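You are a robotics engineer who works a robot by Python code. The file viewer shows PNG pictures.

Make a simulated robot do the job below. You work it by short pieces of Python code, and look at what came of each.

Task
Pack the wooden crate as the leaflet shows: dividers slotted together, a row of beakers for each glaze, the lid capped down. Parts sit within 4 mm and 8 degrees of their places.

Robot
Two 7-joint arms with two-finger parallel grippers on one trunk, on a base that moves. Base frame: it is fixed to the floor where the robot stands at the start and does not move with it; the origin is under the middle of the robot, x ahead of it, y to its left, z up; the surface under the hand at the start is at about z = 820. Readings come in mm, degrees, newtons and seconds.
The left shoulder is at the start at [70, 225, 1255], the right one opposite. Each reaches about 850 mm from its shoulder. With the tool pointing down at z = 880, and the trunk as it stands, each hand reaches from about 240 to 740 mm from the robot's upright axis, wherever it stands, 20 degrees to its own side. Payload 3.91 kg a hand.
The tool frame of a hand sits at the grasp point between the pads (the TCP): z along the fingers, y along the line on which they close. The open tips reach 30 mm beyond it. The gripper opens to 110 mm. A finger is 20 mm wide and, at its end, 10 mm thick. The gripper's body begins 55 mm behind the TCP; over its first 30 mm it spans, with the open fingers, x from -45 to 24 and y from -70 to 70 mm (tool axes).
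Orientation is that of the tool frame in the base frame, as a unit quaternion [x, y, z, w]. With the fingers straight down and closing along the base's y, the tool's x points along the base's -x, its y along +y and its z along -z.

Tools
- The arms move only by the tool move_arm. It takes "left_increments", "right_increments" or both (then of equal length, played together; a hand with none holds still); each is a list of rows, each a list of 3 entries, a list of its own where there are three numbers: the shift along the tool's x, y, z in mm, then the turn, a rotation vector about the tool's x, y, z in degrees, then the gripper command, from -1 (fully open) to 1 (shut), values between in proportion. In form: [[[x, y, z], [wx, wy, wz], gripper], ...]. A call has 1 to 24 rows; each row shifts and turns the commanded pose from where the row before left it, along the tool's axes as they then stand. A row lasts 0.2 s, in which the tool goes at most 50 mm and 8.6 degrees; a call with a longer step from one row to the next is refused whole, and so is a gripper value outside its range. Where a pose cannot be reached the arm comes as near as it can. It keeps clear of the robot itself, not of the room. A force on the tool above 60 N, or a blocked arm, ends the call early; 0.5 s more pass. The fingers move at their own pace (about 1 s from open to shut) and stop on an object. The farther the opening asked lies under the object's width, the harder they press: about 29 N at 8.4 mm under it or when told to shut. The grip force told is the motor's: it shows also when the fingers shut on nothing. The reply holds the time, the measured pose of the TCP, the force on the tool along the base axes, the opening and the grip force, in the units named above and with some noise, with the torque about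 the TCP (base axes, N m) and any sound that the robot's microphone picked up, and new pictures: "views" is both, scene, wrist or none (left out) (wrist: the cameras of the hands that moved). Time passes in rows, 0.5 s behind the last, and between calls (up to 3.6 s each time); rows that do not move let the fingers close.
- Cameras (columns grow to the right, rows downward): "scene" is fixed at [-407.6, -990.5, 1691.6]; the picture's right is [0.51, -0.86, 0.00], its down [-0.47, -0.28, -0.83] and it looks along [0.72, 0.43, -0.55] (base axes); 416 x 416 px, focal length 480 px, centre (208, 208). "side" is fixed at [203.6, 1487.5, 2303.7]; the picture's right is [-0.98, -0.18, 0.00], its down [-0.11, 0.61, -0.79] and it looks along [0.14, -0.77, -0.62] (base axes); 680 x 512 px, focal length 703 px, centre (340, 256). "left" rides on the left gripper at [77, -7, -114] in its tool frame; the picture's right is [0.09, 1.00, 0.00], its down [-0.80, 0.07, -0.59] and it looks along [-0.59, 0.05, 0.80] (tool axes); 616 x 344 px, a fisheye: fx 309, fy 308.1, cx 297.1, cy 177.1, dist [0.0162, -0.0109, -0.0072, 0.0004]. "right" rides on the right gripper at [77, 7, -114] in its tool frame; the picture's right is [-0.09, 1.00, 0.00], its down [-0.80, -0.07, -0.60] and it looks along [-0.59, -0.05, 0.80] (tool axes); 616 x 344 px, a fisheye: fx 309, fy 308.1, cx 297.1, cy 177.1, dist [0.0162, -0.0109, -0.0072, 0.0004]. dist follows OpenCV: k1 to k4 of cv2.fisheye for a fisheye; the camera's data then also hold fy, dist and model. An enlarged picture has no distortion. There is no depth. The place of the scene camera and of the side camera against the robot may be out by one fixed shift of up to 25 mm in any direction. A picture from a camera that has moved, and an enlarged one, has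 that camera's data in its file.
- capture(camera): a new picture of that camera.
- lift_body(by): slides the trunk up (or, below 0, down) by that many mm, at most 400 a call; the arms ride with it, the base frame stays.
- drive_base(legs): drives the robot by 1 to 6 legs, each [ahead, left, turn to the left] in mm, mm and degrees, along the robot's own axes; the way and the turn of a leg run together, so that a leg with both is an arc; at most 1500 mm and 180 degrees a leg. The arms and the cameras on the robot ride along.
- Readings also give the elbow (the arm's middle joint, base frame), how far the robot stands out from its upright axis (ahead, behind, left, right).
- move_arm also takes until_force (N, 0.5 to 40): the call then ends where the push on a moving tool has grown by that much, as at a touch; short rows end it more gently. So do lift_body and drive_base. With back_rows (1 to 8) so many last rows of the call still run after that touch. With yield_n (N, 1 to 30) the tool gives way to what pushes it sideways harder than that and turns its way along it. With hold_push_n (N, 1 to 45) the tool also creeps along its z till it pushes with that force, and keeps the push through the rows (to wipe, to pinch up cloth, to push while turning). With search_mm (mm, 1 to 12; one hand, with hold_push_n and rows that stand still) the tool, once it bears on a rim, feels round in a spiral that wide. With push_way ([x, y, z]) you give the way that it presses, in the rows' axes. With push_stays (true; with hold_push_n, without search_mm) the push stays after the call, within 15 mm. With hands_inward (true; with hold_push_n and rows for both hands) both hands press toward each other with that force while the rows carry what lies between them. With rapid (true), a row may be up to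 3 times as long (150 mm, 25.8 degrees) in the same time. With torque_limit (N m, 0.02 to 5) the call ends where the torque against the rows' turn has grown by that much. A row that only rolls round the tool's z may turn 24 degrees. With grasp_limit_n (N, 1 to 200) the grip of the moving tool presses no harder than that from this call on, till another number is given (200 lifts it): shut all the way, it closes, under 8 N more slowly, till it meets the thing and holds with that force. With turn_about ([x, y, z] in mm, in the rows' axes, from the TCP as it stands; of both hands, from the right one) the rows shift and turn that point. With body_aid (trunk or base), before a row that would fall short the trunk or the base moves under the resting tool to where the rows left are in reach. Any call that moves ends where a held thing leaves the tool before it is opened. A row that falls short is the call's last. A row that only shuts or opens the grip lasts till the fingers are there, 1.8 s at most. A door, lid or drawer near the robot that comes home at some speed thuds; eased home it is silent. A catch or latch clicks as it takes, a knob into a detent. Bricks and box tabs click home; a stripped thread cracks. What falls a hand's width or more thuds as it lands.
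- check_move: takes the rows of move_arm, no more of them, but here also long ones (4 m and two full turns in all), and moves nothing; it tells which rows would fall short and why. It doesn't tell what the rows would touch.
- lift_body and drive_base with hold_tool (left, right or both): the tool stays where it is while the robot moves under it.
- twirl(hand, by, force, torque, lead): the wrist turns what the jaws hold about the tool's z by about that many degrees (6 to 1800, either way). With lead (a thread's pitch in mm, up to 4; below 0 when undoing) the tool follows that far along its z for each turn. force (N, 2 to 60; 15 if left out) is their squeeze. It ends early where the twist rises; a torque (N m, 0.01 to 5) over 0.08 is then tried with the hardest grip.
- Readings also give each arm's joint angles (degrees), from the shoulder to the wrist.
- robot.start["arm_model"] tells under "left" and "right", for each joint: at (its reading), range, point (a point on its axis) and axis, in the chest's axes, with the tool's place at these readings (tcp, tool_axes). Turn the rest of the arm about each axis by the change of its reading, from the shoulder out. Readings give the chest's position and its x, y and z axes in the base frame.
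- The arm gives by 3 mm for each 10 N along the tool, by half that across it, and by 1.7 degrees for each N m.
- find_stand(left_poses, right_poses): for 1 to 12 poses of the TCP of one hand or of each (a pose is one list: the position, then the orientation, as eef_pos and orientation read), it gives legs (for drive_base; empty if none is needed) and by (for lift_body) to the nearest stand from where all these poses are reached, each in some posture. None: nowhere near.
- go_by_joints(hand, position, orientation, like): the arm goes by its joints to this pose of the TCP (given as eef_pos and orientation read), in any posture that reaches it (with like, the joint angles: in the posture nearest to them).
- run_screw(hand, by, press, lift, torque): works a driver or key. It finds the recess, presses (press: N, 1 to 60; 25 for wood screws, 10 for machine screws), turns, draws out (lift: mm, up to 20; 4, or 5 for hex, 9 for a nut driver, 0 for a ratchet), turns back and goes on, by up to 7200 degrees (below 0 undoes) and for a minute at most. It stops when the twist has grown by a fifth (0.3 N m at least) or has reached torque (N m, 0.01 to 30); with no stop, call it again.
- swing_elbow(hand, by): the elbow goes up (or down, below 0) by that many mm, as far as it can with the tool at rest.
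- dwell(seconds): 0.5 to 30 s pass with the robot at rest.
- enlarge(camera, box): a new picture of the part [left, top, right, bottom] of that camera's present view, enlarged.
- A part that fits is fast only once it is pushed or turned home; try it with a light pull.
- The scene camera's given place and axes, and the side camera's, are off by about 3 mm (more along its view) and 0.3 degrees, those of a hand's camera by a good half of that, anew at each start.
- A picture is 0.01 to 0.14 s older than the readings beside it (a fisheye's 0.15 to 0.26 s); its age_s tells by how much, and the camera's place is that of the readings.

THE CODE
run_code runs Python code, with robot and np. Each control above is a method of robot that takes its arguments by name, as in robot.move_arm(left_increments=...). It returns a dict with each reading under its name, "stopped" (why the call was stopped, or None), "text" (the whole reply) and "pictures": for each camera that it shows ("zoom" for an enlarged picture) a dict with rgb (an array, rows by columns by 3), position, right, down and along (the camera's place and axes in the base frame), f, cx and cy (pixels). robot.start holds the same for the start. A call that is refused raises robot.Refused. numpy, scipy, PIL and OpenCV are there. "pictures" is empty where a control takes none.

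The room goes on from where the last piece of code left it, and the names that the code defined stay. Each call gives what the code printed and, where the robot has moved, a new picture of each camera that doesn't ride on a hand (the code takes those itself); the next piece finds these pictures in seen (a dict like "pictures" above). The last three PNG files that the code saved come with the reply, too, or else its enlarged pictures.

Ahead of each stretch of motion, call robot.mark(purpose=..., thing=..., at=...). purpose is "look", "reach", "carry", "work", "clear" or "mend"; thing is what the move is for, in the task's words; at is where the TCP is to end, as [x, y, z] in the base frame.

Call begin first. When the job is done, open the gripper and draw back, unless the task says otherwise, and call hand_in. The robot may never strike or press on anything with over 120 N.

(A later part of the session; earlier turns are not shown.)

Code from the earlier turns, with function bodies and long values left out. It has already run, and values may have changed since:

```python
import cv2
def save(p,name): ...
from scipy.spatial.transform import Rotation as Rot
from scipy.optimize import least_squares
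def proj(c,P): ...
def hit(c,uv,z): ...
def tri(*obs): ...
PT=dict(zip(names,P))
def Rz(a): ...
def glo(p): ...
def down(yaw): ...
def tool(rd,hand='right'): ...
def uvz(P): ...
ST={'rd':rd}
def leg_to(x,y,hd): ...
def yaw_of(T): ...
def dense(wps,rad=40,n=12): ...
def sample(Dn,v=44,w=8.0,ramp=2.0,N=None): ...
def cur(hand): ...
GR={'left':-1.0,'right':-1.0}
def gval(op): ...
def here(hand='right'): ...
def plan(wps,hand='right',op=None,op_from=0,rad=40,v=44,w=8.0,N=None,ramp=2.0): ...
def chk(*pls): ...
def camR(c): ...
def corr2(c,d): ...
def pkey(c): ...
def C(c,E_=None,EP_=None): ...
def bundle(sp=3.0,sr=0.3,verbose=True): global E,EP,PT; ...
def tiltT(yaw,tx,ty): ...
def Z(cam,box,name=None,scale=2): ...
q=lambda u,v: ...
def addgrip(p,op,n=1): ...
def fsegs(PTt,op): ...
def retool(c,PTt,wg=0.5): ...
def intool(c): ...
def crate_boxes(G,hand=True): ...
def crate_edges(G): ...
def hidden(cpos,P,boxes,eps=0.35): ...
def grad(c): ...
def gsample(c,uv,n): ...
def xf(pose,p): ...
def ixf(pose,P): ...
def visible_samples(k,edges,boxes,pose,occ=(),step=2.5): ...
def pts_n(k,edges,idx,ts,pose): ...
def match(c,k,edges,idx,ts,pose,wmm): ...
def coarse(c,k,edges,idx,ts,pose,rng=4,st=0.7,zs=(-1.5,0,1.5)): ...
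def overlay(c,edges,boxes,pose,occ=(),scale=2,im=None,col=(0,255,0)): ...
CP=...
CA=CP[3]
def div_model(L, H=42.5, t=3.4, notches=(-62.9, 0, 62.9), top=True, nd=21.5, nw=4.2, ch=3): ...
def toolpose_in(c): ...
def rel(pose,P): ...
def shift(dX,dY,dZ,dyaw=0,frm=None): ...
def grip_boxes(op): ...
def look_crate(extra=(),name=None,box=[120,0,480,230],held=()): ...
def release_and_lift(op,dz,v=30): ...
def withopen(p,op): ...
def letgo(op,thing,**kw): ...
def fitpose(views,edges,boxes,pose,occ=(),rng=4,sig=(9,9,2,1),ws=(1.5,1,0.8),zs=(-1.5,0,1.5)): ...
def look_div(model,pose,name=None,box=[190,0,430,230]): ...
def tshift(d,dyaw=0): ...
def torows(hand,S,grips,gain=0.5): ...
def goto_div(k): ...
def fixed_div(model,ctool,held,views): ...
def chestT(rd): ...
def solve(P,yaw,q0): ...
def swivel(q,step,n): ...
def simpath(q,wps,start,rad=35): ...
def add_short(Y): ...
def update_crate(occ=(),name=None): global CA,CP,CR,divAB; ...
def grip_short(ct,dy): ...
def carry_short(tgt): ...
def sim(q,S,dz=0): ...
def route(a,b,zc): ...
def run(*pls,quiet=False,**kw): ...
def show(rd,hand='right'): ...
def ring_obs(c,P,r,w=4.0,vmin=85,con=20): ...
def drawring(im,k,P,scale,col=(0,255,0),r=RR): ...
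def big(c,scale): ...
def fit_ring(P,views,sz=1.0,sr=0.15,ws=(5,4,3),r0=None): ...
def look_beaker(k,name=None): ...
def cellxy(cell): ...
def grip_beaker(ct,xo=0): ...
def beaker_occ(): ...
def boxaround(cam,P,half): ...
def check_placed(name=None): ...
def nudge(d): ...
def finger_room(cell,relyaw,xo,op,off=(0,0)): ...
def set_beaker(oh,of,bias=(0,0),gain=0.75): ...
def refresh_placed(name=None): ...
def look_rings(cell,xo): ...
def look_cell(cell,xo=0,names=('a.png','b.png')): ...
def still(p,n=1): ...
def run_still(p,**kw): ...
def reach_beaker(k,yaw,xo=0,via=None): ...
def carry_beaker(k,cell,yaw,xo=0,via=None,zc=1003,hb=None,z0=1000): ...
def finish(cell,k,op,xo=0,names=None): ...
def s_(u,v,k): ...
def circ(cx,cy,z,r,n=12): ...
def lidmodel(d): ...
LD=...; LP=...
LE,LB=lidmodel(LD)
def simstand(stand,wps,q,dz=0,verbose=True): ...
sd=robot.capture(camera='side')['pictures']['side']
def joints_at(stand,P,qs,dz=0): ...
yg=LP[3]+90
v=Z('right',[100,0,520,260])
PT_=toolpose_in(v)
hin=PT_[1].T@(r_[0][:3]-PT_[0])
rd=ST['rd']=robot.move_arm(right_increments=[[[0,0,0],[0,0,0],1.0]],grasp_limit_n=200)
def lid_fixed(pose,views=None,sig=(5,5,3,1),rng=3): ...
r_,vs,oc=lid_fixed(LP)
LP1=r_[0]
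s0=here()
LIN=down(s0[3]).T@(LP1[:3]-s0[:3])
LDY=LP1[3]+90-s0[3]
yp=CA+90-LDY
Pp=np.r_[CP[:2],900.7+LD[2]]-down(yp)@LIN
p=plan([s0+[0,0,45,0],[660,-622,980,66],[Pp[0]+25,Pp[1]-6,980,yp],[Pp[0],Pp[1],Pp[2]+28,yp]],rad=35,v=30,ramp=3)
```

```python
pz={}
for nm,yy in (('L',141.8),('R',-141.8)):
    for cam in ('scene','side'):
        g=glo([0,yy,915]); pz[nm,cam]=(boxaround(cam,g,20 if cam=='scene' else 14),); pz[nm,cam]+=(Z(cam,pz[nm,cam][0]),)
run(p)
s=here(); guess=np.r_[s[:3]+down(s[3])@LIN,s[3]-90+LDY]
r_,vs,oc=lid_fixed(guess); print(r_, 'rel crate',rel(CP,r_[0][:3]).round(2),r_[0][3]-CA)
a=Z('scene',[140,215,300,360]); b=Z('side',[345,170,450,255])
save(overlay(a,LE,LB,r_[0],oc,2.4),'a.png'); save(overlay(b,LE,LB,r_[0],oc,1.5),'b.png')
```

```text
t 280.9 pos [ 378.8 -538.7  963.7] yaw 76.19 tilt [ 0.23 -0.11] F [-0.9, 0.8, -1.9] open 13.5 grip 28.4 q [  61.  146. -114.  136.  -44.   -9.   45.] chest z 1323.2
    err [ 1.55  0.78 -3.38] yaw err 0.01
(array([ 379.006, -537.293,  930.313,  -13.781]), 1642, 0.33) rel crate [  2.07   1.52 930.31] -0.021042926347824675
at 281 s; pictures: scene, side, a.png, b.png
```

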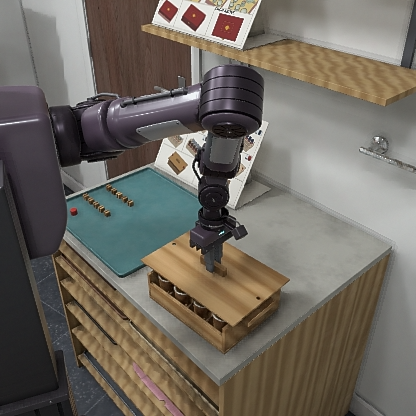

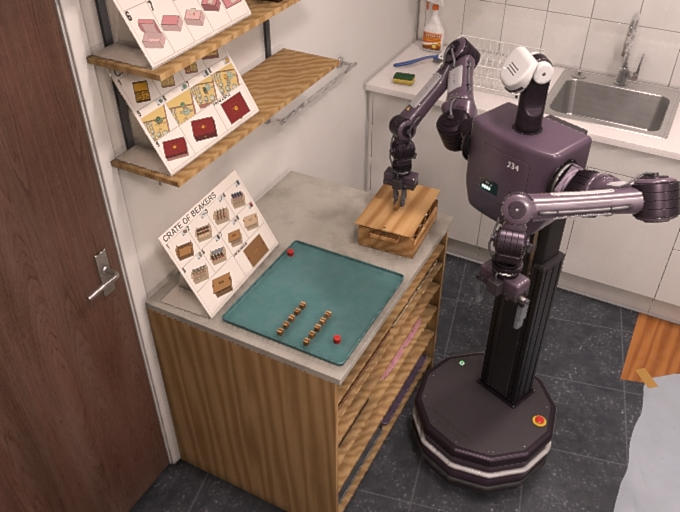

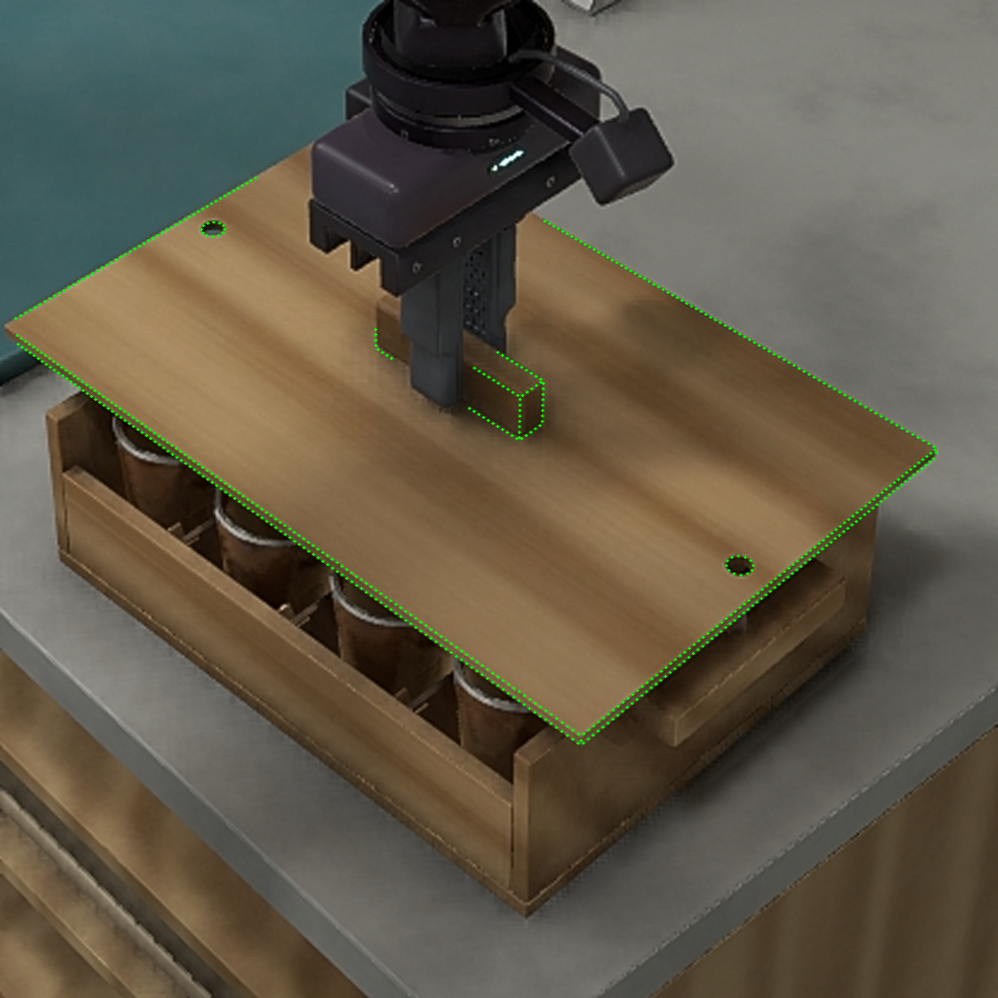

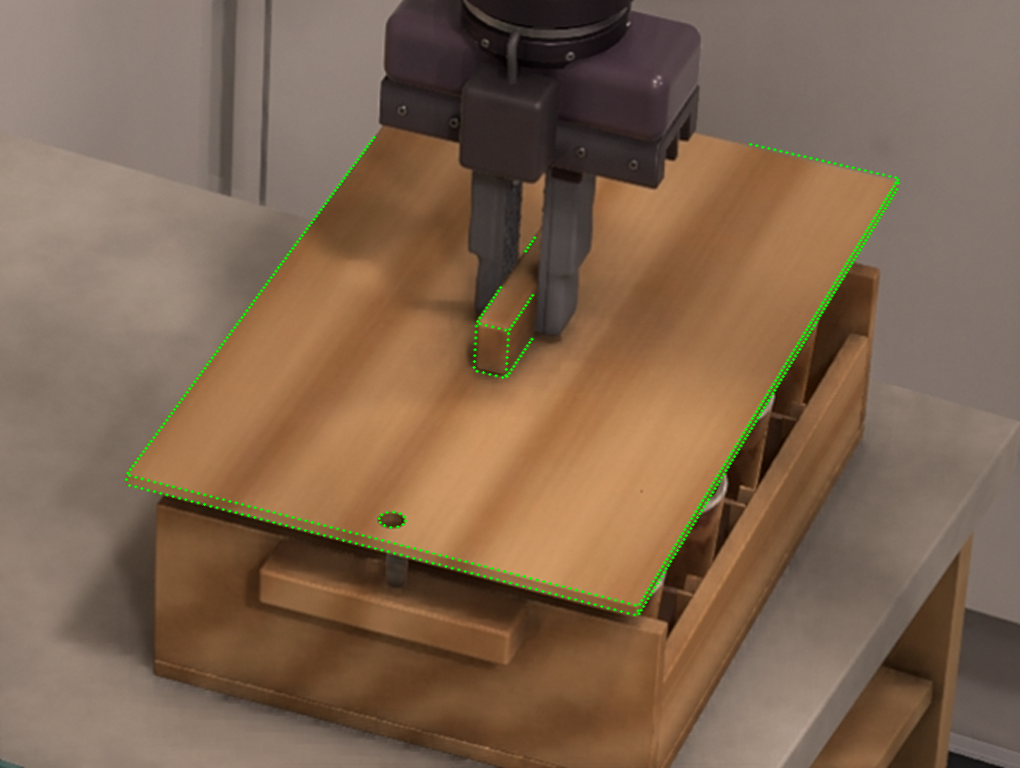

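```python
def crop(z,P,half_mm,out=400,grid=True):
    K=C(z); c0=proj(K,np.asarray(P,float)[None])[0]; sc=K['f']/((np.asarray(P)-K['position'])@K['along']); k=out/(2*half_mm*sc)
    M=np.array([[k,0,out/2-k*c0[0]],[0,k,out/2-k*c0[1]]]); im=cv2.warpAffine(z['rgb'],M,(out,out),flags=cv2.INTER_CUBIC)
    return im,(lambda u,v:((u-M[0,2])/k,(v-M[1,2])/k)),(lambda Q:proj(K,np.atleast_2d(Q))*k+M[:,2])
def dots(im,uv,col=(0,255,0),r=18):
    for u in uv: cv2.circle(im,(int(u[0]*16),int(u[1]*16)),r,col,-1,cv2.LINE_AA,4)
    return im
A16=np.linspace(0,2*np.pi,16,endpoint=False); RING=np.c_[np.cos(A16),np.sin(A16),0*A16]
ims=[];INV={}
for (nm,cam),(bx,z) in pz.items():
    g=glo([0,141.8 if nm=='L' else -141.8,919.5]); im,inv,fw=crop(z,g,8,300); INV[nm,cam]=(z,inv); ims.append(dots(im,np.r_[fw(g),fw(g+2.4*RING)],r=12))
save(np.hstack(ims),'a.png')
def fit6(views,edges,boxes,pose,occ,ws=(1.5,1,0.8)):
    x=np.r_[pose,0,0]; ks=[C(c) for c in views]; EA=np.array(edges)
    def tilt(x): return list(EA@Rot.from_rotvec(np.radians([x[4],x[5],0])).as_matrix().T)
    vs=[visible_samples(k,edges,boxes,pose,occ,1.5) for k in ks]
    for w in ws:
        ms=[match(c,k,tilt(x),*v,x[:4],w) for c,k,v in zip(views,ks,vs)]
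        def f(x):
            E_=tilt(x); o=np.concatenate([((pts_n(k,E_,m[0],m[1],x[:4])[1]-m[2])*m[3]).sum(1)*m[4] for k,m in zip(ks,ms)])
            return np.sign(o)*0.6*np.sqrt(np.log1p((o/0.6)**2))
        s=least_squares(f,x); x=s.x
    return x,float(np.median(np.abs(s.fun)))
def lid_now():
    s=here(); guess=np.r_[s[:3]+down(s[3])@LIN,s[3]-90+LDY]
    vs=[Z('scene',boxaround('scene',xf(guess,np.array([0,-80.,0])),55)),Z('scene',boxaround('scene',xf(guess,np.array([0,80.,0])),55)),Z('side',boxaround('side',guess[:3],60))]
    r_,vs,oc=lid_fixed(guess,vs); x,e=fit6(vs,LE,LB,r_[0],oc)
    print('lid rel crate',rel(CP,x[:3]).round(2),'dyaw %.2f'%(x[3]-CA),'tilt',x[4:].round(2),'res %.2f'%e,'| 4dof',rel(CP,r_[0][:3]).round(2),round(r_[0][3]-CA,2))
    Rt=Rot.from_rotvec(np.radians([x[4],x[5],0])).as_matrix()
    H={nm:xf(x[:4],Rt@np.array([0,sg*LD[3],0])) for nm,sg in(('L',1),('R',-1))}
    for nm in H: print(' hole',nm,rel(CP,H[nm]).round(2))
    return x,H,vs
x6,H,vs=lid_now()
ims=[]
for nm,cam in pz:
    z=Z(cam,pz[nm,cam][0]); im,inv,fw=crop(z,H[nm],8,300); ims.append(dots(im,np.r_[fw(H[nm]),fw(H[nm]+4.95*RING)],r=12))
save(np.hstack(ims),'b.png')
```

```text
lid rel crate [  2.45   1.8  929.85] dyaw -0.03 tilt [ 0.12 -0.29] res 0.23 | 4dof [  2.23   1.61 929.96] -0.09
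 hole L [  2.52 143.48 930.15]
 hole R [   2.38 -139.88  929.54]
at 281 s; pictures: a.png, b.png
```

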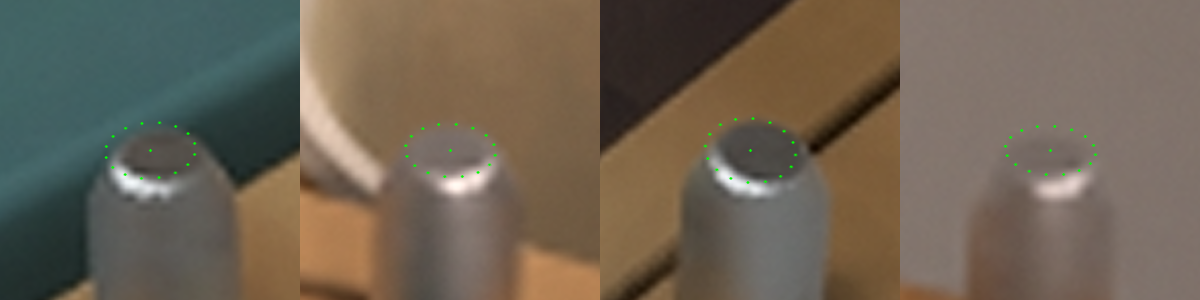

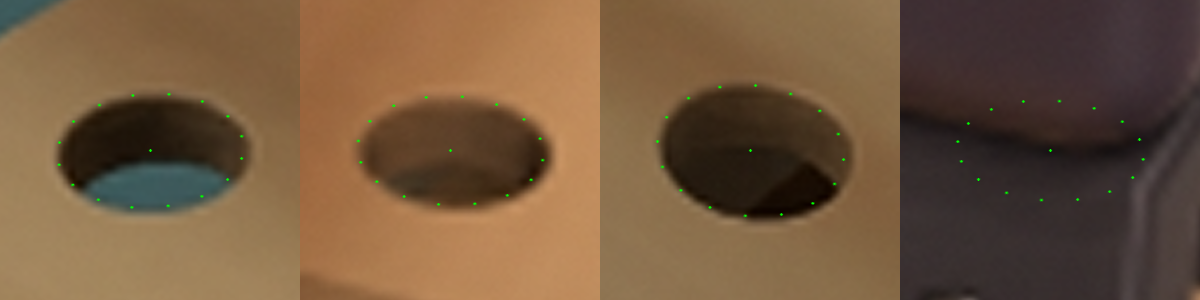

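```python
run(plan([shift(-2.3*.75,-1.9*.75,-2.8)],v=1.6,ramp=1),until_force=3)
x6,H,vs=lid_now()
ims=[]
for nm,cam in list(pz)[:3]:
    z=Z(cam,pz[nm,cam][0]); im,inv,fw=crop(z,H[nm],12,400); g=glo([0,141.8 if nm=='L' else -141.8,H[nm][2]]); ims.append(dots(im,np.r_[fw(g),fw(g+4.1*RING)],r=12))
save(np.hstack(ims),'b.png')
```

```text
t 282.0 pos [ 376.  -539.5  962. ] yaw 76.19 tilt [ 0.23 -0.11] F [-0.8, 0.4, -1.8] open 13.5 grip 29.3 q [  54.  143. -114.  136.  -37.   -8.   47.] chest z 1325.6
    err [-0.79  0.17  1.1 ] yaw err 0.00
lid rel crate [ -0.12  -0.02 927.36] dyaw -0.01 tilt [ 0.12 -0.27] res 0.24 | 4dof [ -1.74  -1.54 929.39] -0.05
 hole L [ -0.09 141.65 927.66]
 hole R [  -0.15 -141.7   927.05]
at 282 s; pictures: scene, side, b.png
```

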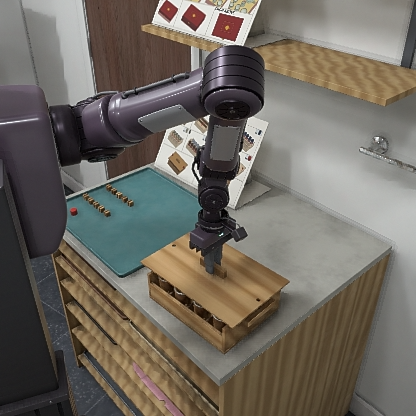

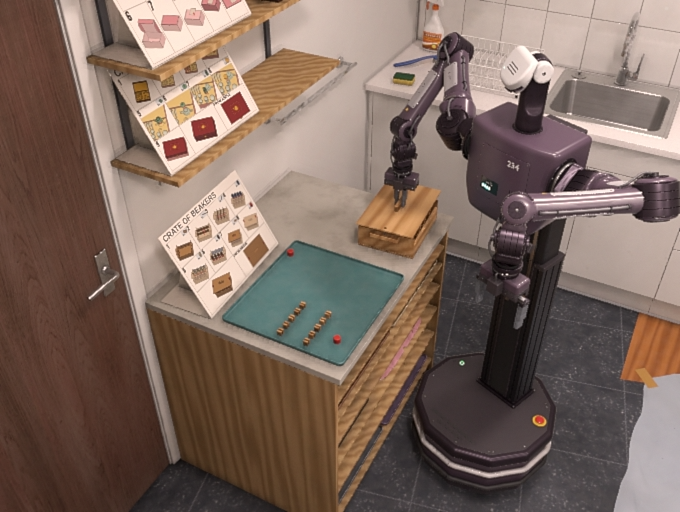

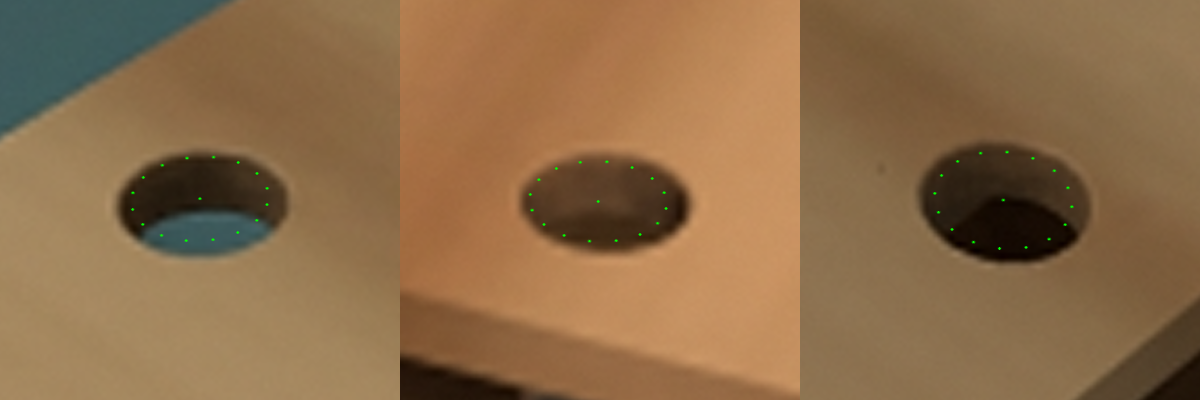

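```python
rd=run(plan([shift(0,0,-25)],v=3,ramp=1),until_force=5)
x6,H,vs=lid_now()
ims=[]
for nm,cam in list(pz)[:3]:
    z=Z(cam,boxaround(cam,H[nm],30)); im,inv,fw=crop(z,H[nm],25,400); ims.append(im)
save(np.hstack(ims),'b.png')
```

```text
t 284.6 pos [ 376.5 -540.9  940.5] yaw 76.19 tilt [-0.09 -0.07] F [-0.7, -0.9, -0.7] open 13.5 grip 29.2 q [  46.  136. -115.  134.  -27.   -9.   49.] chest z 1324.7
   > stopped in row 10 (right hand): the force on the tool changed by as much as was asked; the commanded pose now lies on the row's line, as far along as the tool got
    err [ 0.5 -1.4  3.5] yaw err 0.00
lid rel crate [  0.55  -1.01 906.05] dyaw -0.07 tilt [ 0.05 -0.01] res 0.20 | 4dof [  0.25  -1.37 906.51] -0.11
 hole L [  0.73 140.67 906.19]
 hole R [   0.38 -142.69  905.92]
at 285 s; pictures: scene, side, b.png
```

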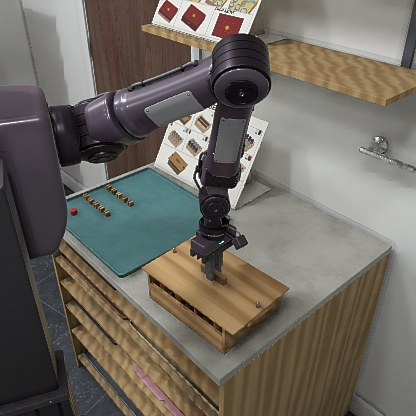

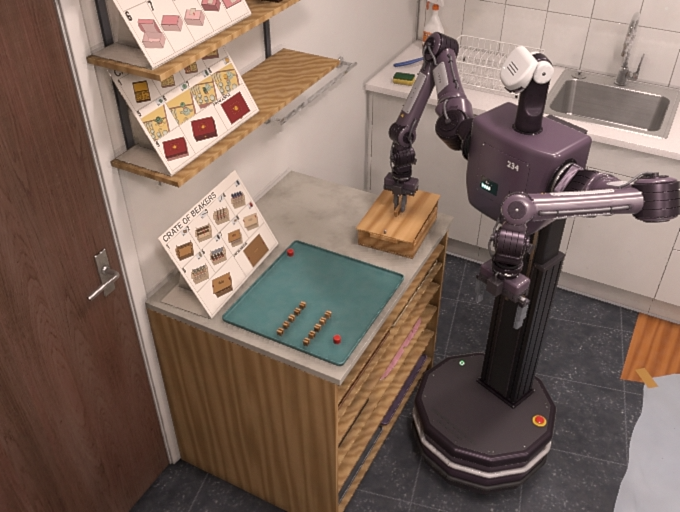

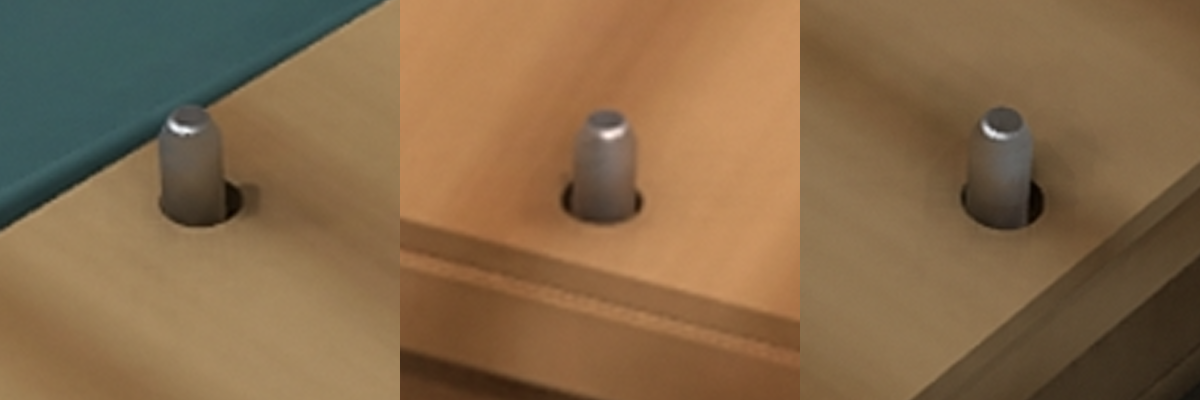

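```python
letgo(42,'lid')
x6,H,vs=lid_now()
def capmask(im):
    f=im.astype(float); return (f[...,0]-np.maximum(f[...,1],f[...,2]))/(f.sum(2)+30)
ims=[];CZ={}
for nm in('cap1','cap2'):
    for cam in('scene','side'):
        g=PT[nm]-[0,0,9]; z=Z(cam,boxaround(cam,g,22 if cam=='scene' else 16)); CZ[nm,cam]=z; im,inv,fw=crop(z,g,20,300)
        ims.append(dots(im,np.r_[fw(PT[nm]+10.7*RING),fw(PT[nm]+10.7*RING-[0,0,17.7])],r=12))
save(np.hstack(ims),'a.png')
```

```text
t 285.4 pos [ 375.9 -540.3  941.7] yaw 76.19 tilt [-0.25 -0.05] F [-0.8, 0.6, -0.1] open 42.4 grip 0.0 q [  46.  136. -115.  134.  -27.   -9.   49.] chest z 1324.7
lid rel crate [ -0.29  -1.02 906.05] dyaw -0.05 tilt [ 0.06 -0.02] res 0.23 | 4dof [ -0.35  -1.13 906.11] -0.08
 hole L [ -0.18 140.66 906.21]
 hole R [  -0.41 -142.7   905.89]
at 285 s; pictures: scene, side, a.png
```

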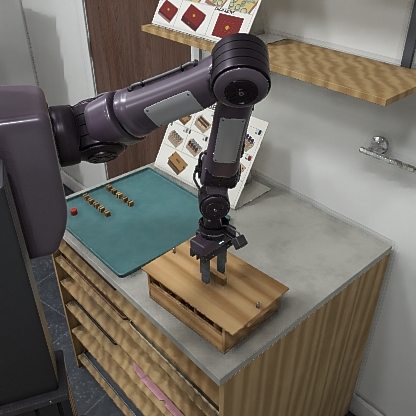

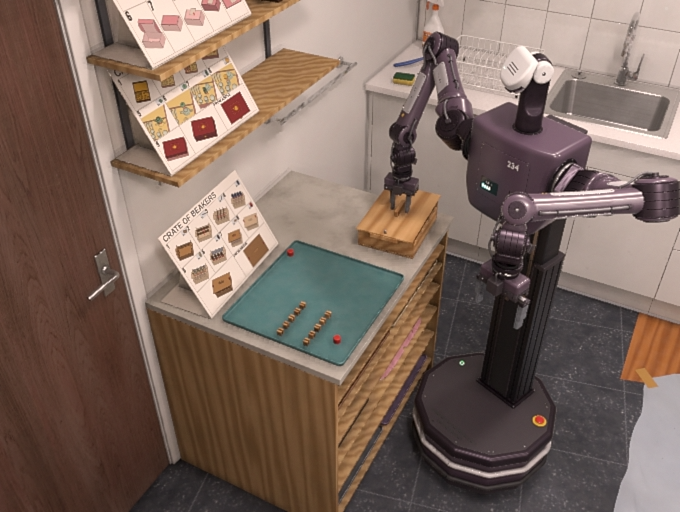

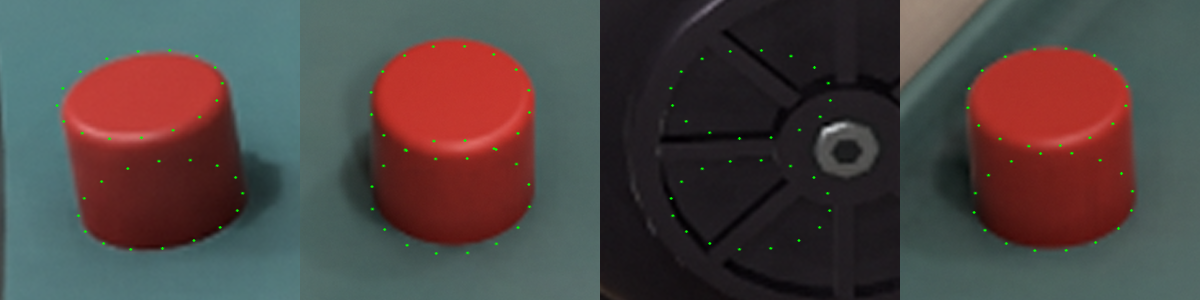

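```python
A48=np.linspace(0,2*np.pi,72,endpoint=False); R48=np.c_[np.cos(A48),np.sin(A48),0*A48]
CAPD=[11.0,18.0]
def cap_pts(P,d=None,ax=None):
    r,h_=CAPD if d is None else d
    p=np.r_[(r-.3)*R48,r*R48+[0,0,.4],r*R48+[0,0,h_-1.3],(r-.4)*R48+[0,0,h_-.4],(r-1.3)*R48+[0,0,h_]]
    if ax is not None: p=p@Rot.from_rotvec(np.radians([ax[0],ax[1],0])).as_matrix().T
    return p+P
def red_contour(z,P):
    K=C(z); f=cv2.GaussianBlur(z['rgb'].astype(np.float32),(0,0),0.8); m=(f[...,0]-np.maximum(f[...,1]*1.75,f[...,2]*1.75))/(f.sum(2)+12)
    uv=proj(K,cap_pts(P)); lo=uv.min(0); hi=uv.max(0); pad=(hi-lo)*.35; lo=np.maximum(lo-pad,0).astype(int); hi=(hi+pad).astype(int)
    mm=m[lo[1]:hi[1],lo[0]:hi[0]]
    if mm.size==0: return None
    up=cv2.resize(mm,None,fx=3,fy=3,interpolation=cv2.INTER_LINEAR); bw=cv2.morphologyEx((up>0.02).astype(np.uint8),cv2.MORPH_OPEN,np.ones((7,7),np.uint8))
    cs=[c_ for c_ in cv2.findContours(bw,cv2.RETR_EXTERNAL,cv2.CHAIN_APPROX_NONE)[0] if cv2.contourArea(c_)>0.02*bw.size]
    if not cs: return None
    return (np.concatenate(cs)[:,0]+.5)/3-.5+lo
DIRS=R48[:,:2]
def fit_cap(P,views,occ=(),free=False,sz=50,name=None):
    P=np.array(P,float); obs=[]
    for z in views:
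        ct=red_contour(z,P)
        if ct is not None: obs.append((z,C(z),(ct@DIRS.T).max(0),ct))
    x=np.r_[P,CAPD] if free else P.copy()
    for it in range(3):
        oks=[]
        for z,K,sp,ct in obs:
            Q=cap_pts(x[:3],x[3:] if free else None); j=(proj(K,Q)@DIRS.T).argmax(0); ok=np.ones(len(j),bool)
            for (Po,To),bx in occ: ok&=~hidden((K['position']-Po)@To,(Q[j]-Po)@To,bx)
            oks.append(ok)
        def f(x):
            Q=cap_pts(x[:3],x[3:] if free else None)
            o=np.concatenate([(((proj(K,Q)@DIRS.T).max(0)-sp)*((x[:3]-K['position'])@K['along'])/K['f'])[ok] for (z,K,sp,ct),ok in zip(obs,oks)])
            return np.r_[np.sign(o)*0.3*np.sqrt(np.log1p((o/0.3)**2)),(x[:3]-P)/[50,50,sz]]
        s=least_squares(f,x); x=s.x
    if name:
        ims=[]
        for (z,K,sp,ct),ok in zip(obs,oks):
            im,inv,fw=crop(z,x[:3]+[0,0,4],26,420); Q=cap_pts(x[:3],x[3:] if free else None); j=(proj(K,Q)@DIRS.T).argmax(0); ims.append(dots(im,fw(Q[j][ok]),r=16))
        save(np.hstack(ims),name)
    return x,[(o[0]['cam'],int(k.sum())) for o,k in zip(obs,oks)],round(float(np.median(np.abs(s.fun))),2)
r1=fit_cap(PT['cap1']-[0,0,17.7],[CZ['cap1','scene'],CZ['cap1','side']],free=True,name='a.png'); print(r1)
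CAPD=list(r1[0][3:]); CAP1=r1[0][:3]
print(fit_cap(PT['cap2']-[0,0,17.7],[CZ['cap2','side']],sz=.1))
s0=here(); yc=66
p=plan([s0+[0,0,38,0],[425,-330,985,72],[CAP1[0]-4,CAP1[1]-20,930,yc],[CAP1[0],CAP1[1],884,yc]],rad=40,v=46); r=chk(p)
print(p['S'][:6].round(0)); print(sim(np.array(ST['rd']['right_joint angles']),p['S'])[::6].round(0))
```

```text
(array([491.568,  48.673, 824.192,  10.686,  17.775]), [('scene', 72), ('side', 72)], 0.12)
(array([ 722.626, -331.964,  824.082]), [('side', 72)], 0.09)
17 rows; every row is in reach
[[ 376. -539.  952.   76.]
 [ 380. -521.  977.   76.]
 [ 390. -479.  981.   75.]
 [ 400. -436.  982.   74.]
 [ 410. -394.  983.   73.]
 [ 420. -352.  984.   72.]]
[[  46.  138. -113.  135.  -29.   -7.   50.    0.]
 [  45.  136.  -99.  141.  -40.   -8.   65.    0.]
 [  47.  120.  -84.  142.  -54.  -11.   87.    0.]
 [  50.   99.  -74.  137.  -69.  -12.  105.    0.]
 [  53.   79.  -70.  125.  -80.  -15.  114.    0.]
 [  62.   63.  -76.  111.  -84.  -16.  117.    0.]
 [  67.   48.  -80.   93.  -83.  -15.  116.    0.]
 [  70.   32.  -82.   70.  -81.  -15.  110.    0.]
 [  70.   20.  -85.   50.  -76.  -13.  102.    0.]]
at 285 s; pictures: scene, side, a.png
```

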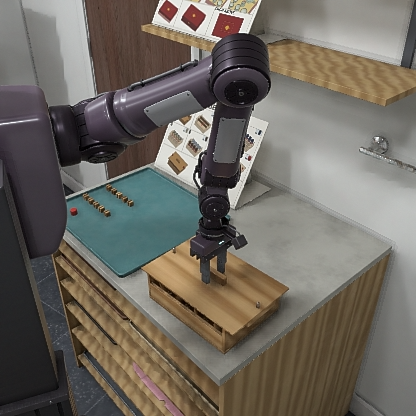

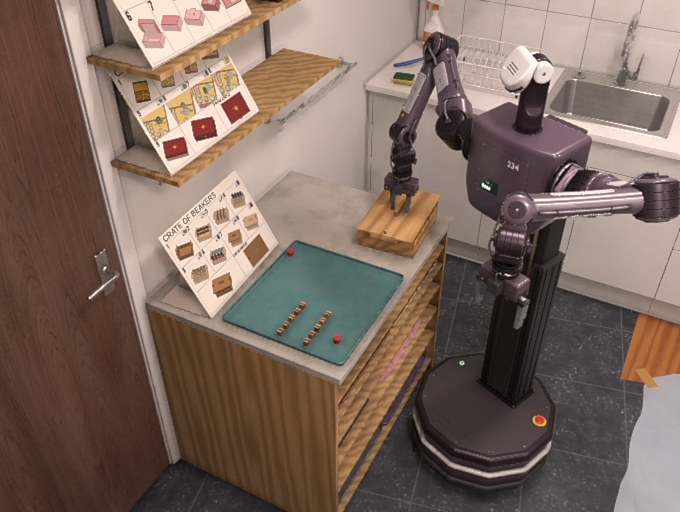

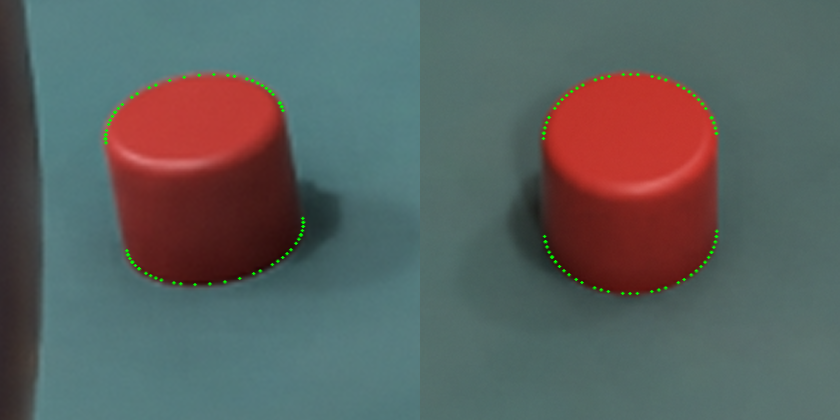

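```python
robot.mark(purpose='reach',thing='cap',at=[float(CAP1[0]),float(CAP1[1]),858.])
p=plan([s0+[0,0,30,0],[440,-380,970,72],[CAP1[0]-3,CAP1[1]-22,915,yc],[CAP1[0],CAP1[1],883,yc]],rad=40,v=44,ramp=2.5); r=chk(p)
print(p['S'][:5].round(0)); print(sim(np.array(ST['rd']['right_joint angles']),p['S'])[::8].round(0))
run(p)
def cap_hand(P,name=None):
    v=Z('right',[200,40,420,230]); PT_=toolpose_in(v); oc=[(PT_,grip_boxes(ST['rd']['right_opening']))]
    r_=fit_cap(P,[v],oc,sz=0.8,name=name); t=PT_[1].T@(r_[0]-PT_[0]); print('hand cam',r_,'in tool',t.round(2)); return t
t=cap_hand(CAP1,'a.png'); Pt,Tt=tool(ST['rd']); print('by fixed',(Tt.T@(CAP1-Pt)).round(2))
```

```text
17 rows; every row is in reach
[[ 376. -539.  950.   76.]
 [ 383. -523.  968.   76.]
 [ 399. -483.  971.   75.]
 [ 415. -443.  971.   74.]
 [ 431. -402.  970.   73.]]
[[  46.  137. -113.  134.  -29.   -8.   50.    0.]
 [  47.  129.  -96.  139.  -43.  -10.   71.    0.]
 [  50.  106.  -81.  134.  -61.  -12.   95.    0.]
 [  54.   80.  -75.  122.  -75.  -15.  109.    0.]
 [  60.   58.  -75.  103.  -82.  -18.  114.    0.]
 [  65.   37.  -77.   77.  -82.  -18.  110.    0.]
 [  68.   20.  -81.   49.  -77.  -16.  100.    0.]]
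t 289.9 pos [492.4  49.5 884.9] yaw 65.92 tilt [0.19 0.12] F [0.1, 0.1, -0.4] open 42.4 grip 0.1 q [ 75.  21. -98.  54. -71.  -4. 108.] chest z 1324.0
    err [0.83 0.83 1.9 ] yaw err -0.08
hand cam (array([491.786,  47.765, 824.44 ]), [('right', 72)], 0.12) in tool [ 0.78  0.26 59.64]
by fixed [ 1.3   0.55 60.7 ]
at 290 s; pictures: scene, side, a.png
```

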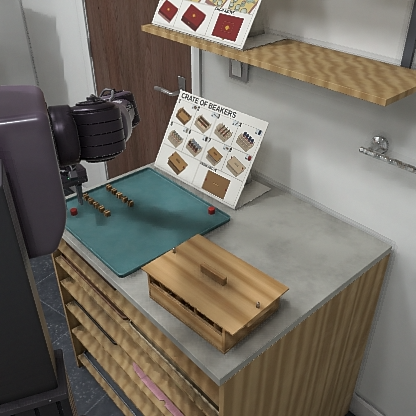

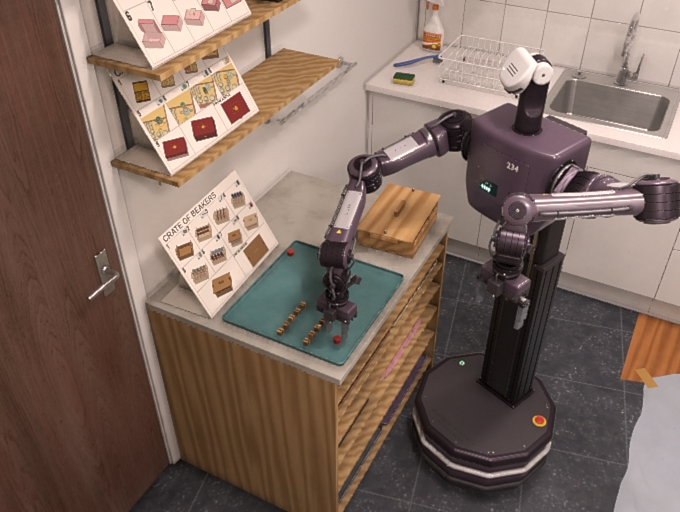

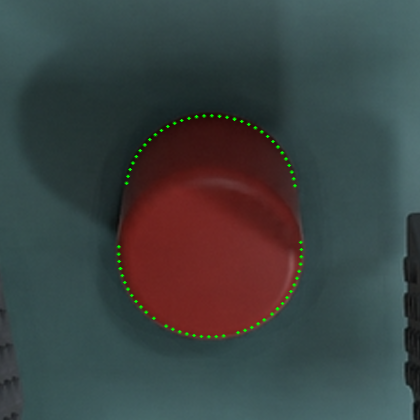

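```python
for uv in [(307,343),(329,312)]: print(hit(C(sd),uv,832).round(0), (Tt.T@(hit(C(sd),uv,832)-Pt)).round(0))
ra,rb=[Tt.T@(hit(C(sd),uv,832)-Pt) for uv in [(307,343),(329,312)]]
dmin=min(np.hypot(*(ra+(rb-ra)*k)[:2]) for k in np.linspace(0,1,20)); print('rack distance',dmin); assert dmin>52
run(plan([tshift([.7,.3,24.5])],v=10,ramp=1))
t=cap_hand(CAP1); assert abs(t[0])<2.5 and abs(t[1])<3 and 32.5<t[2]<37.5
rd=ST['rd']=robot.move_arm(right_increments=[[[0,0,0],[0,0,0],1.0]]); GR['right']=1.0; show(rd)
Pt,Tt=tool(rd); t=cap_hand(Pt+Tt@[t[0],0,t[2]],'a.png')
b=Z('side',boxaround('side',CAP1+[0,0,15],25),'b.png',1)
```

```text
[576.  77. 832.] [-59. -65.  53.]
[538. -65. 832.] [ 87. -88.  53.]
rack distance 73.49628439377426
t 291.0 pos [491.5  47.3 858.5] yaw 66.01 tilt [0.19 0.12] F [-0.7, -0.5, -0.5] open 42.4 grip 0.1 q [ 72.  19. -98.  51. -68.  -4. 107.] chest z 1324.0
    err [-0.34 -1.68 -1.9 ] yaw err 0.10
hand cam (array([490.596,  48.323, 823.977]), [('right', 72)], 0.05) in tool [-0.21  1.42 34.66]
t 292.0 pos [492.   47.8 858.6] yaw 66.01 tilt [0.1  0.06] F [0.5, 0.4, 0.9] open 20.7 grip 29.3 q [ 72.  19. -98.  50. -68.  -4. 106.] chest z 1324.0
hand cam (array([492.849,  48.79 , 824.187]), [('right', 49)], 0.11) in tool [-0.89  0.07 34.43]
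at 292 s; pictures: scene, side, a.png, b.png
```

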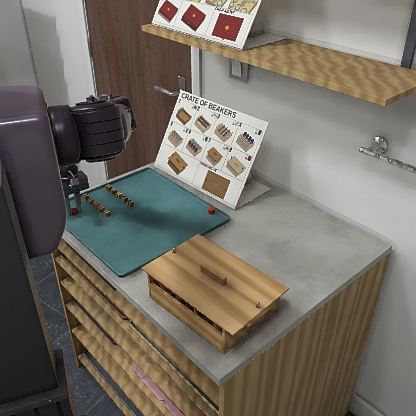

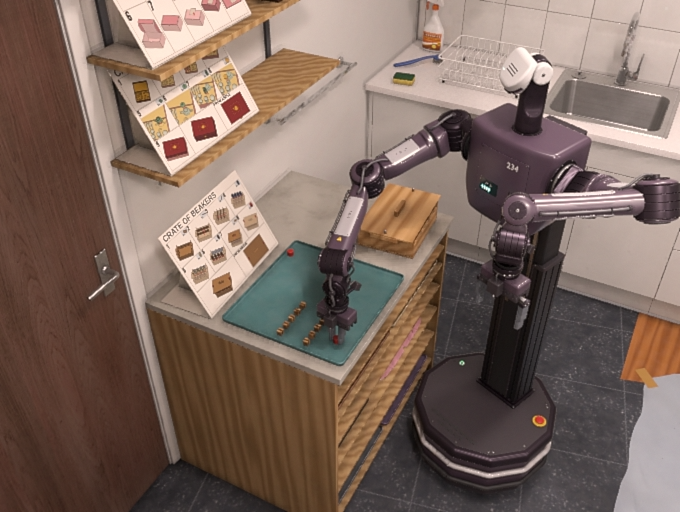

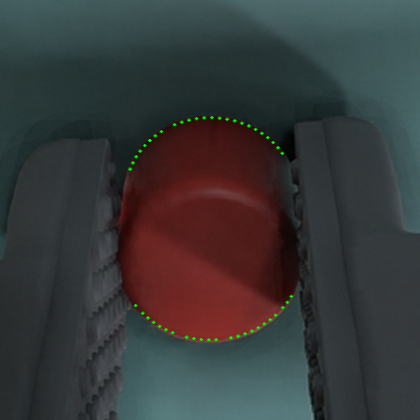

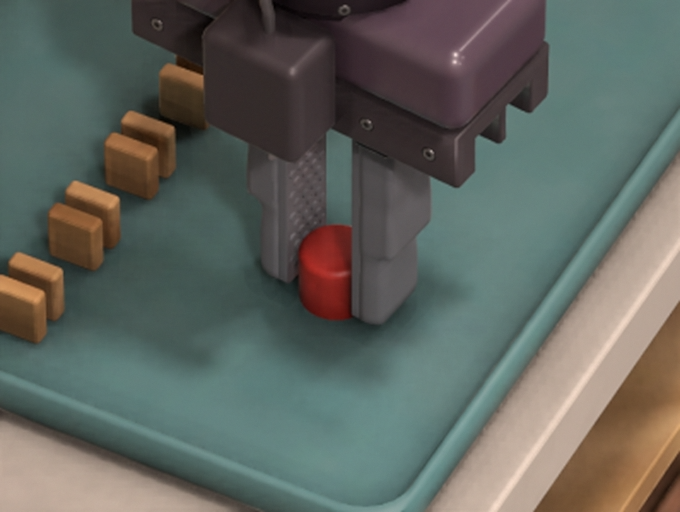

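```python
CIN=np.array([-0.7,0,34.5])
LIDP=np.r_[x6[:4]]
lidocc=[((LIDP[:3],Rz(LIDP[3])),LB)]
update_crate(occ=beaker_occ()+lidocc)
ims=[];PZ={}
for (nm,cam),(bx,z0) in pz.items():
    z=Z(cam,bx); g=glo([0,141.8 if nm=='L' else -141.8,919.5]); im,inv,fw=crop(z,g-[0,0,3],10,375); PZ[nm,cam]=(z,inv)
    print(nm,cam,fw(g).round(1))
    ims.append(dots(im,np.r_[fw(g),fw(g+2.4*RING),fw(g+4*RING-[0,0,8])],r=12))
save(np.hstack(ims),'a.png')
```

```text
crate (array([ 377.017, -537.425,   -0.156,  -13.655]), 1372, 0.37)
L scene [[185.1 143.2]]
L side [[189.7 142.1]]
R scene [[190.6 146.7]]
R side [[191.1 140. ]]
at 292 s; pictures: a.png
```

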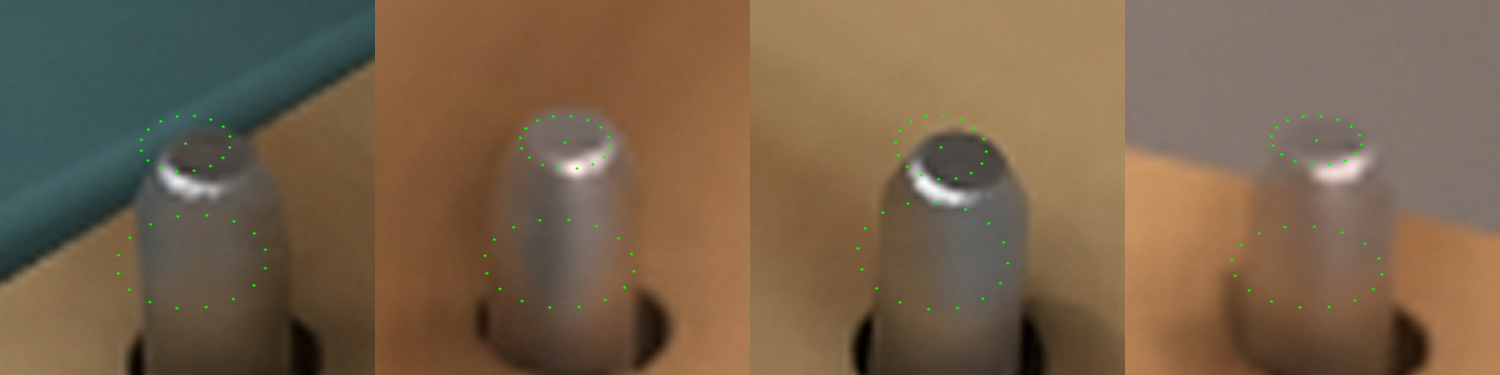

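```python
PIN={}
for nm,o1,o2 in (('L',(208,152),(195,137)),('R',(208,159),(197,141))):
    P_,e=tri((C(PZ[nm,'scene'][0]),PZ[nm,'scene'][1](*o1)),(C(PZ[nm,'side'][0]),PZ[nm,'side'][1](*o2))); PIN[nm]=P_; print(nm,P_.round(2),e)
print(np.linalg.norm(PIN['L']-PIN['R']))
s0=here(); yl=68; tgt=np.r_[PIN['L'][:2],906.]-down(yl)@CIN
robot.mark(purpose='carry',thing='cap',at=[float(v) for v in tgt])
p=plan([s0+[0,0,50,0],[455,-200,965,yl],[tgt[0]+8,tgt[1]+22,975,yl],[tgt[0],tgt[1],tgt[2]+22,yl]],rad=35,v=44,ramp=2.5); r=chk(p)
print(sim(np.array(ST['rd']['right_joint angles']),p['S'])[::8].round(0))
run(p)
def cap_now(nm,name='a.png'):
    Pt,Tt=tool(ST['rd']); g=Pt+Tt@CIN; op=ST['rd']['right_opening']
    vs=[Z('scene',boxaround('scene',g,22)),Z('side',boxaround('side',g,16))]
    bx=[(np.array([-11.5,op/2-.8,-55]),np.array([11.5,op/2+19,31.5])),(np.array([-11.5,-op/2-19,-55]),np.array([11.5,-op/2+.8,31.5]))]
    r_=fit_cap(g,vs,[((Pt,Tt),bx)],sz=2,name=name); print('fixed',r_,'off pin',(r_[0]-PIN[nm]).round(2),'| by readings',(g-PIN[nm]).round(2)); return r_[0]-PIN[nm],g-PIN[nm]
of,orr=cap_now('L')
v=Z('right',[230,70,390,210]); PT_=toolpose_in(v); t=cap_hand(PT_[0]+PT_[1]@CIN)
im,inv,fw=crop(v,PIN['L'],32,800); save(dots(im,np.r_[fw(PIN['L']+2.4*RING),fw(np.r_[PIN['L'][:2],906]+4.95*RING)]),'b.png')
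```

```text
L [ 410.57 -400.81  919.14] [0.29 0.29]
R [ 343.44 -676.16  918.97] [0.23 0.23]
283.4125330584146
14 rows; every row is in reach
[[  73.   19.  -98.   50.  -69.   -4.  106.    0.]
 [  76.   36.  -94.   77.  -75.   -8.  115.    0.]
 [  76.   57.  -93.  104.  -77.  -11.  119.    0.]
 [  75.   78.  -94.  123.  -76.  -13.  116.    0.]
 [  72.  103.  -97.  136.  -69.  -15.  103.    0.]
 [  68.  118. -103.  139.  -60.  -16.   88.    0.]]
t 295.8 pos [ 408.  -398.9  962.6] yaw 68.14 tilt [ 0.16 -0.03] F [0.1, 0.0, -0.4] open 20.7 grip 29.1 q [  72.  119. -106.  140.  -62.  -18.   88.] chest z 1321.9
    err [-2.31  2.56  0.1 ] yaw err 0.14
fixed (array([ 408.68 , -398.335,  926.953]), [('scene', 26), ('side', 30)], 0.16) off pin [-1.89  2.48  7.82] | by readings [-2.21  2.54  8.96]
hand cam (array([ 408.447, -398.365,  928.153]), [('right', 46)], 0.14) in tool [-0.95 -0.06 34.28]
at 296 s; pictures: scene, side, a.png, b.png
```

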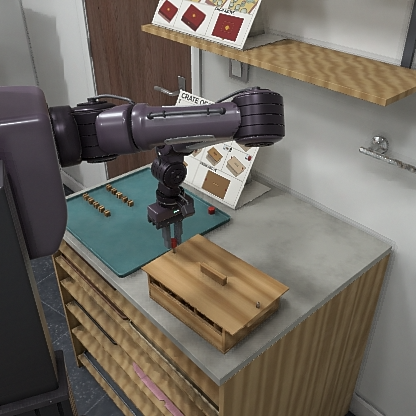

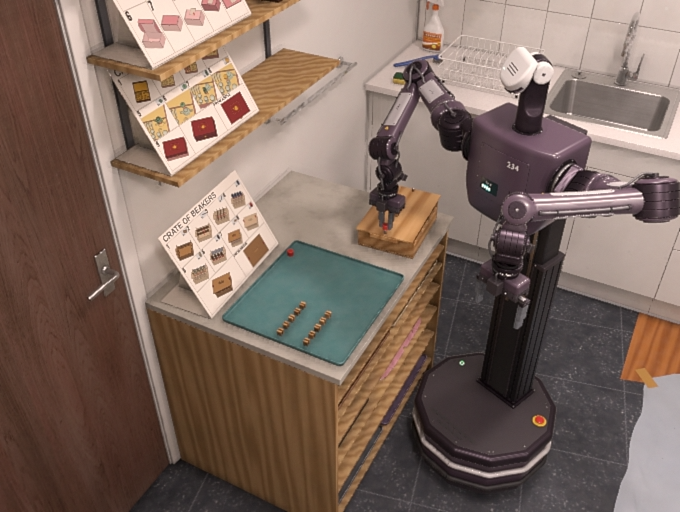

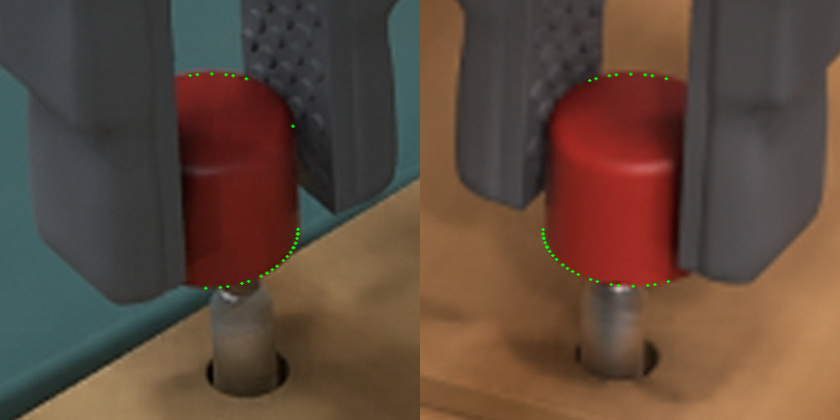

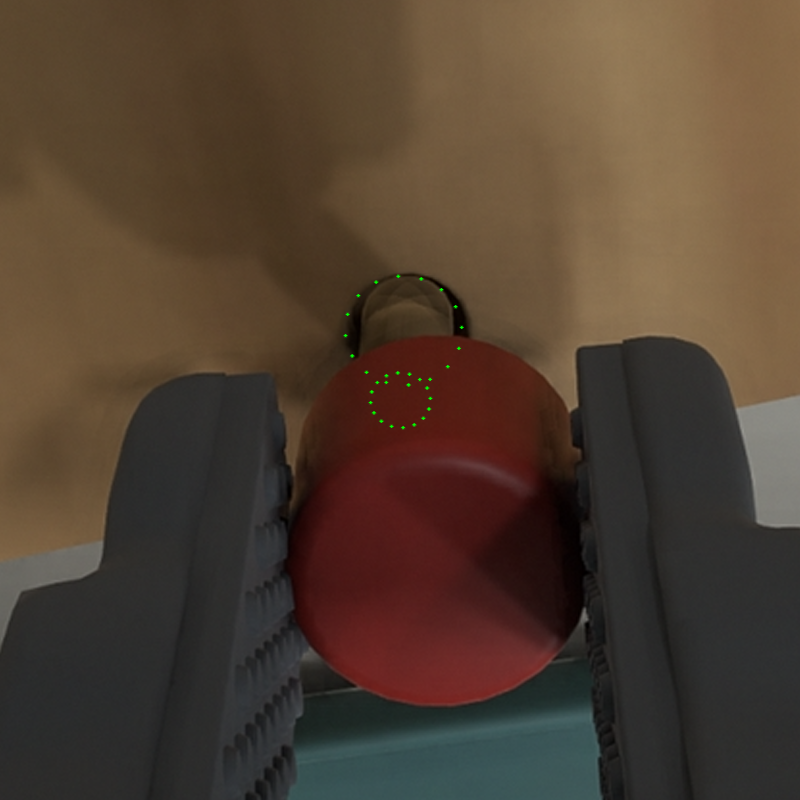

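```python
o=(of+orr)/2
run(plan([here()+[-.78*o[0],-.78*o[1],-5,0]],v=2.2,ramp=1),until_force=3)
of,orr=cap_now('L')
```

```text
t 297.1 pos [ 411.7 -402.5  957.1] yaw 68.14 tilt [ 0.16 -0.03] F [0.5, -0.3, -0.1] open 20.7 grip 28.6 q [  71.  119. -106.  139.  -60.  -18.   87.] chest z 1321.9
    err [ 2.1  -1.64 -0.5 ] yaw err 0.00
fixed (array([ 411.811, -401.089,  921.585]), [('scene', 34), ('side', 36)], 0.14) off pin [ 1.24 -0.28  2.45] | by readings [ 1.49 -1.06  3.46]
at 297 s; pictures: scene, side, a.png
```

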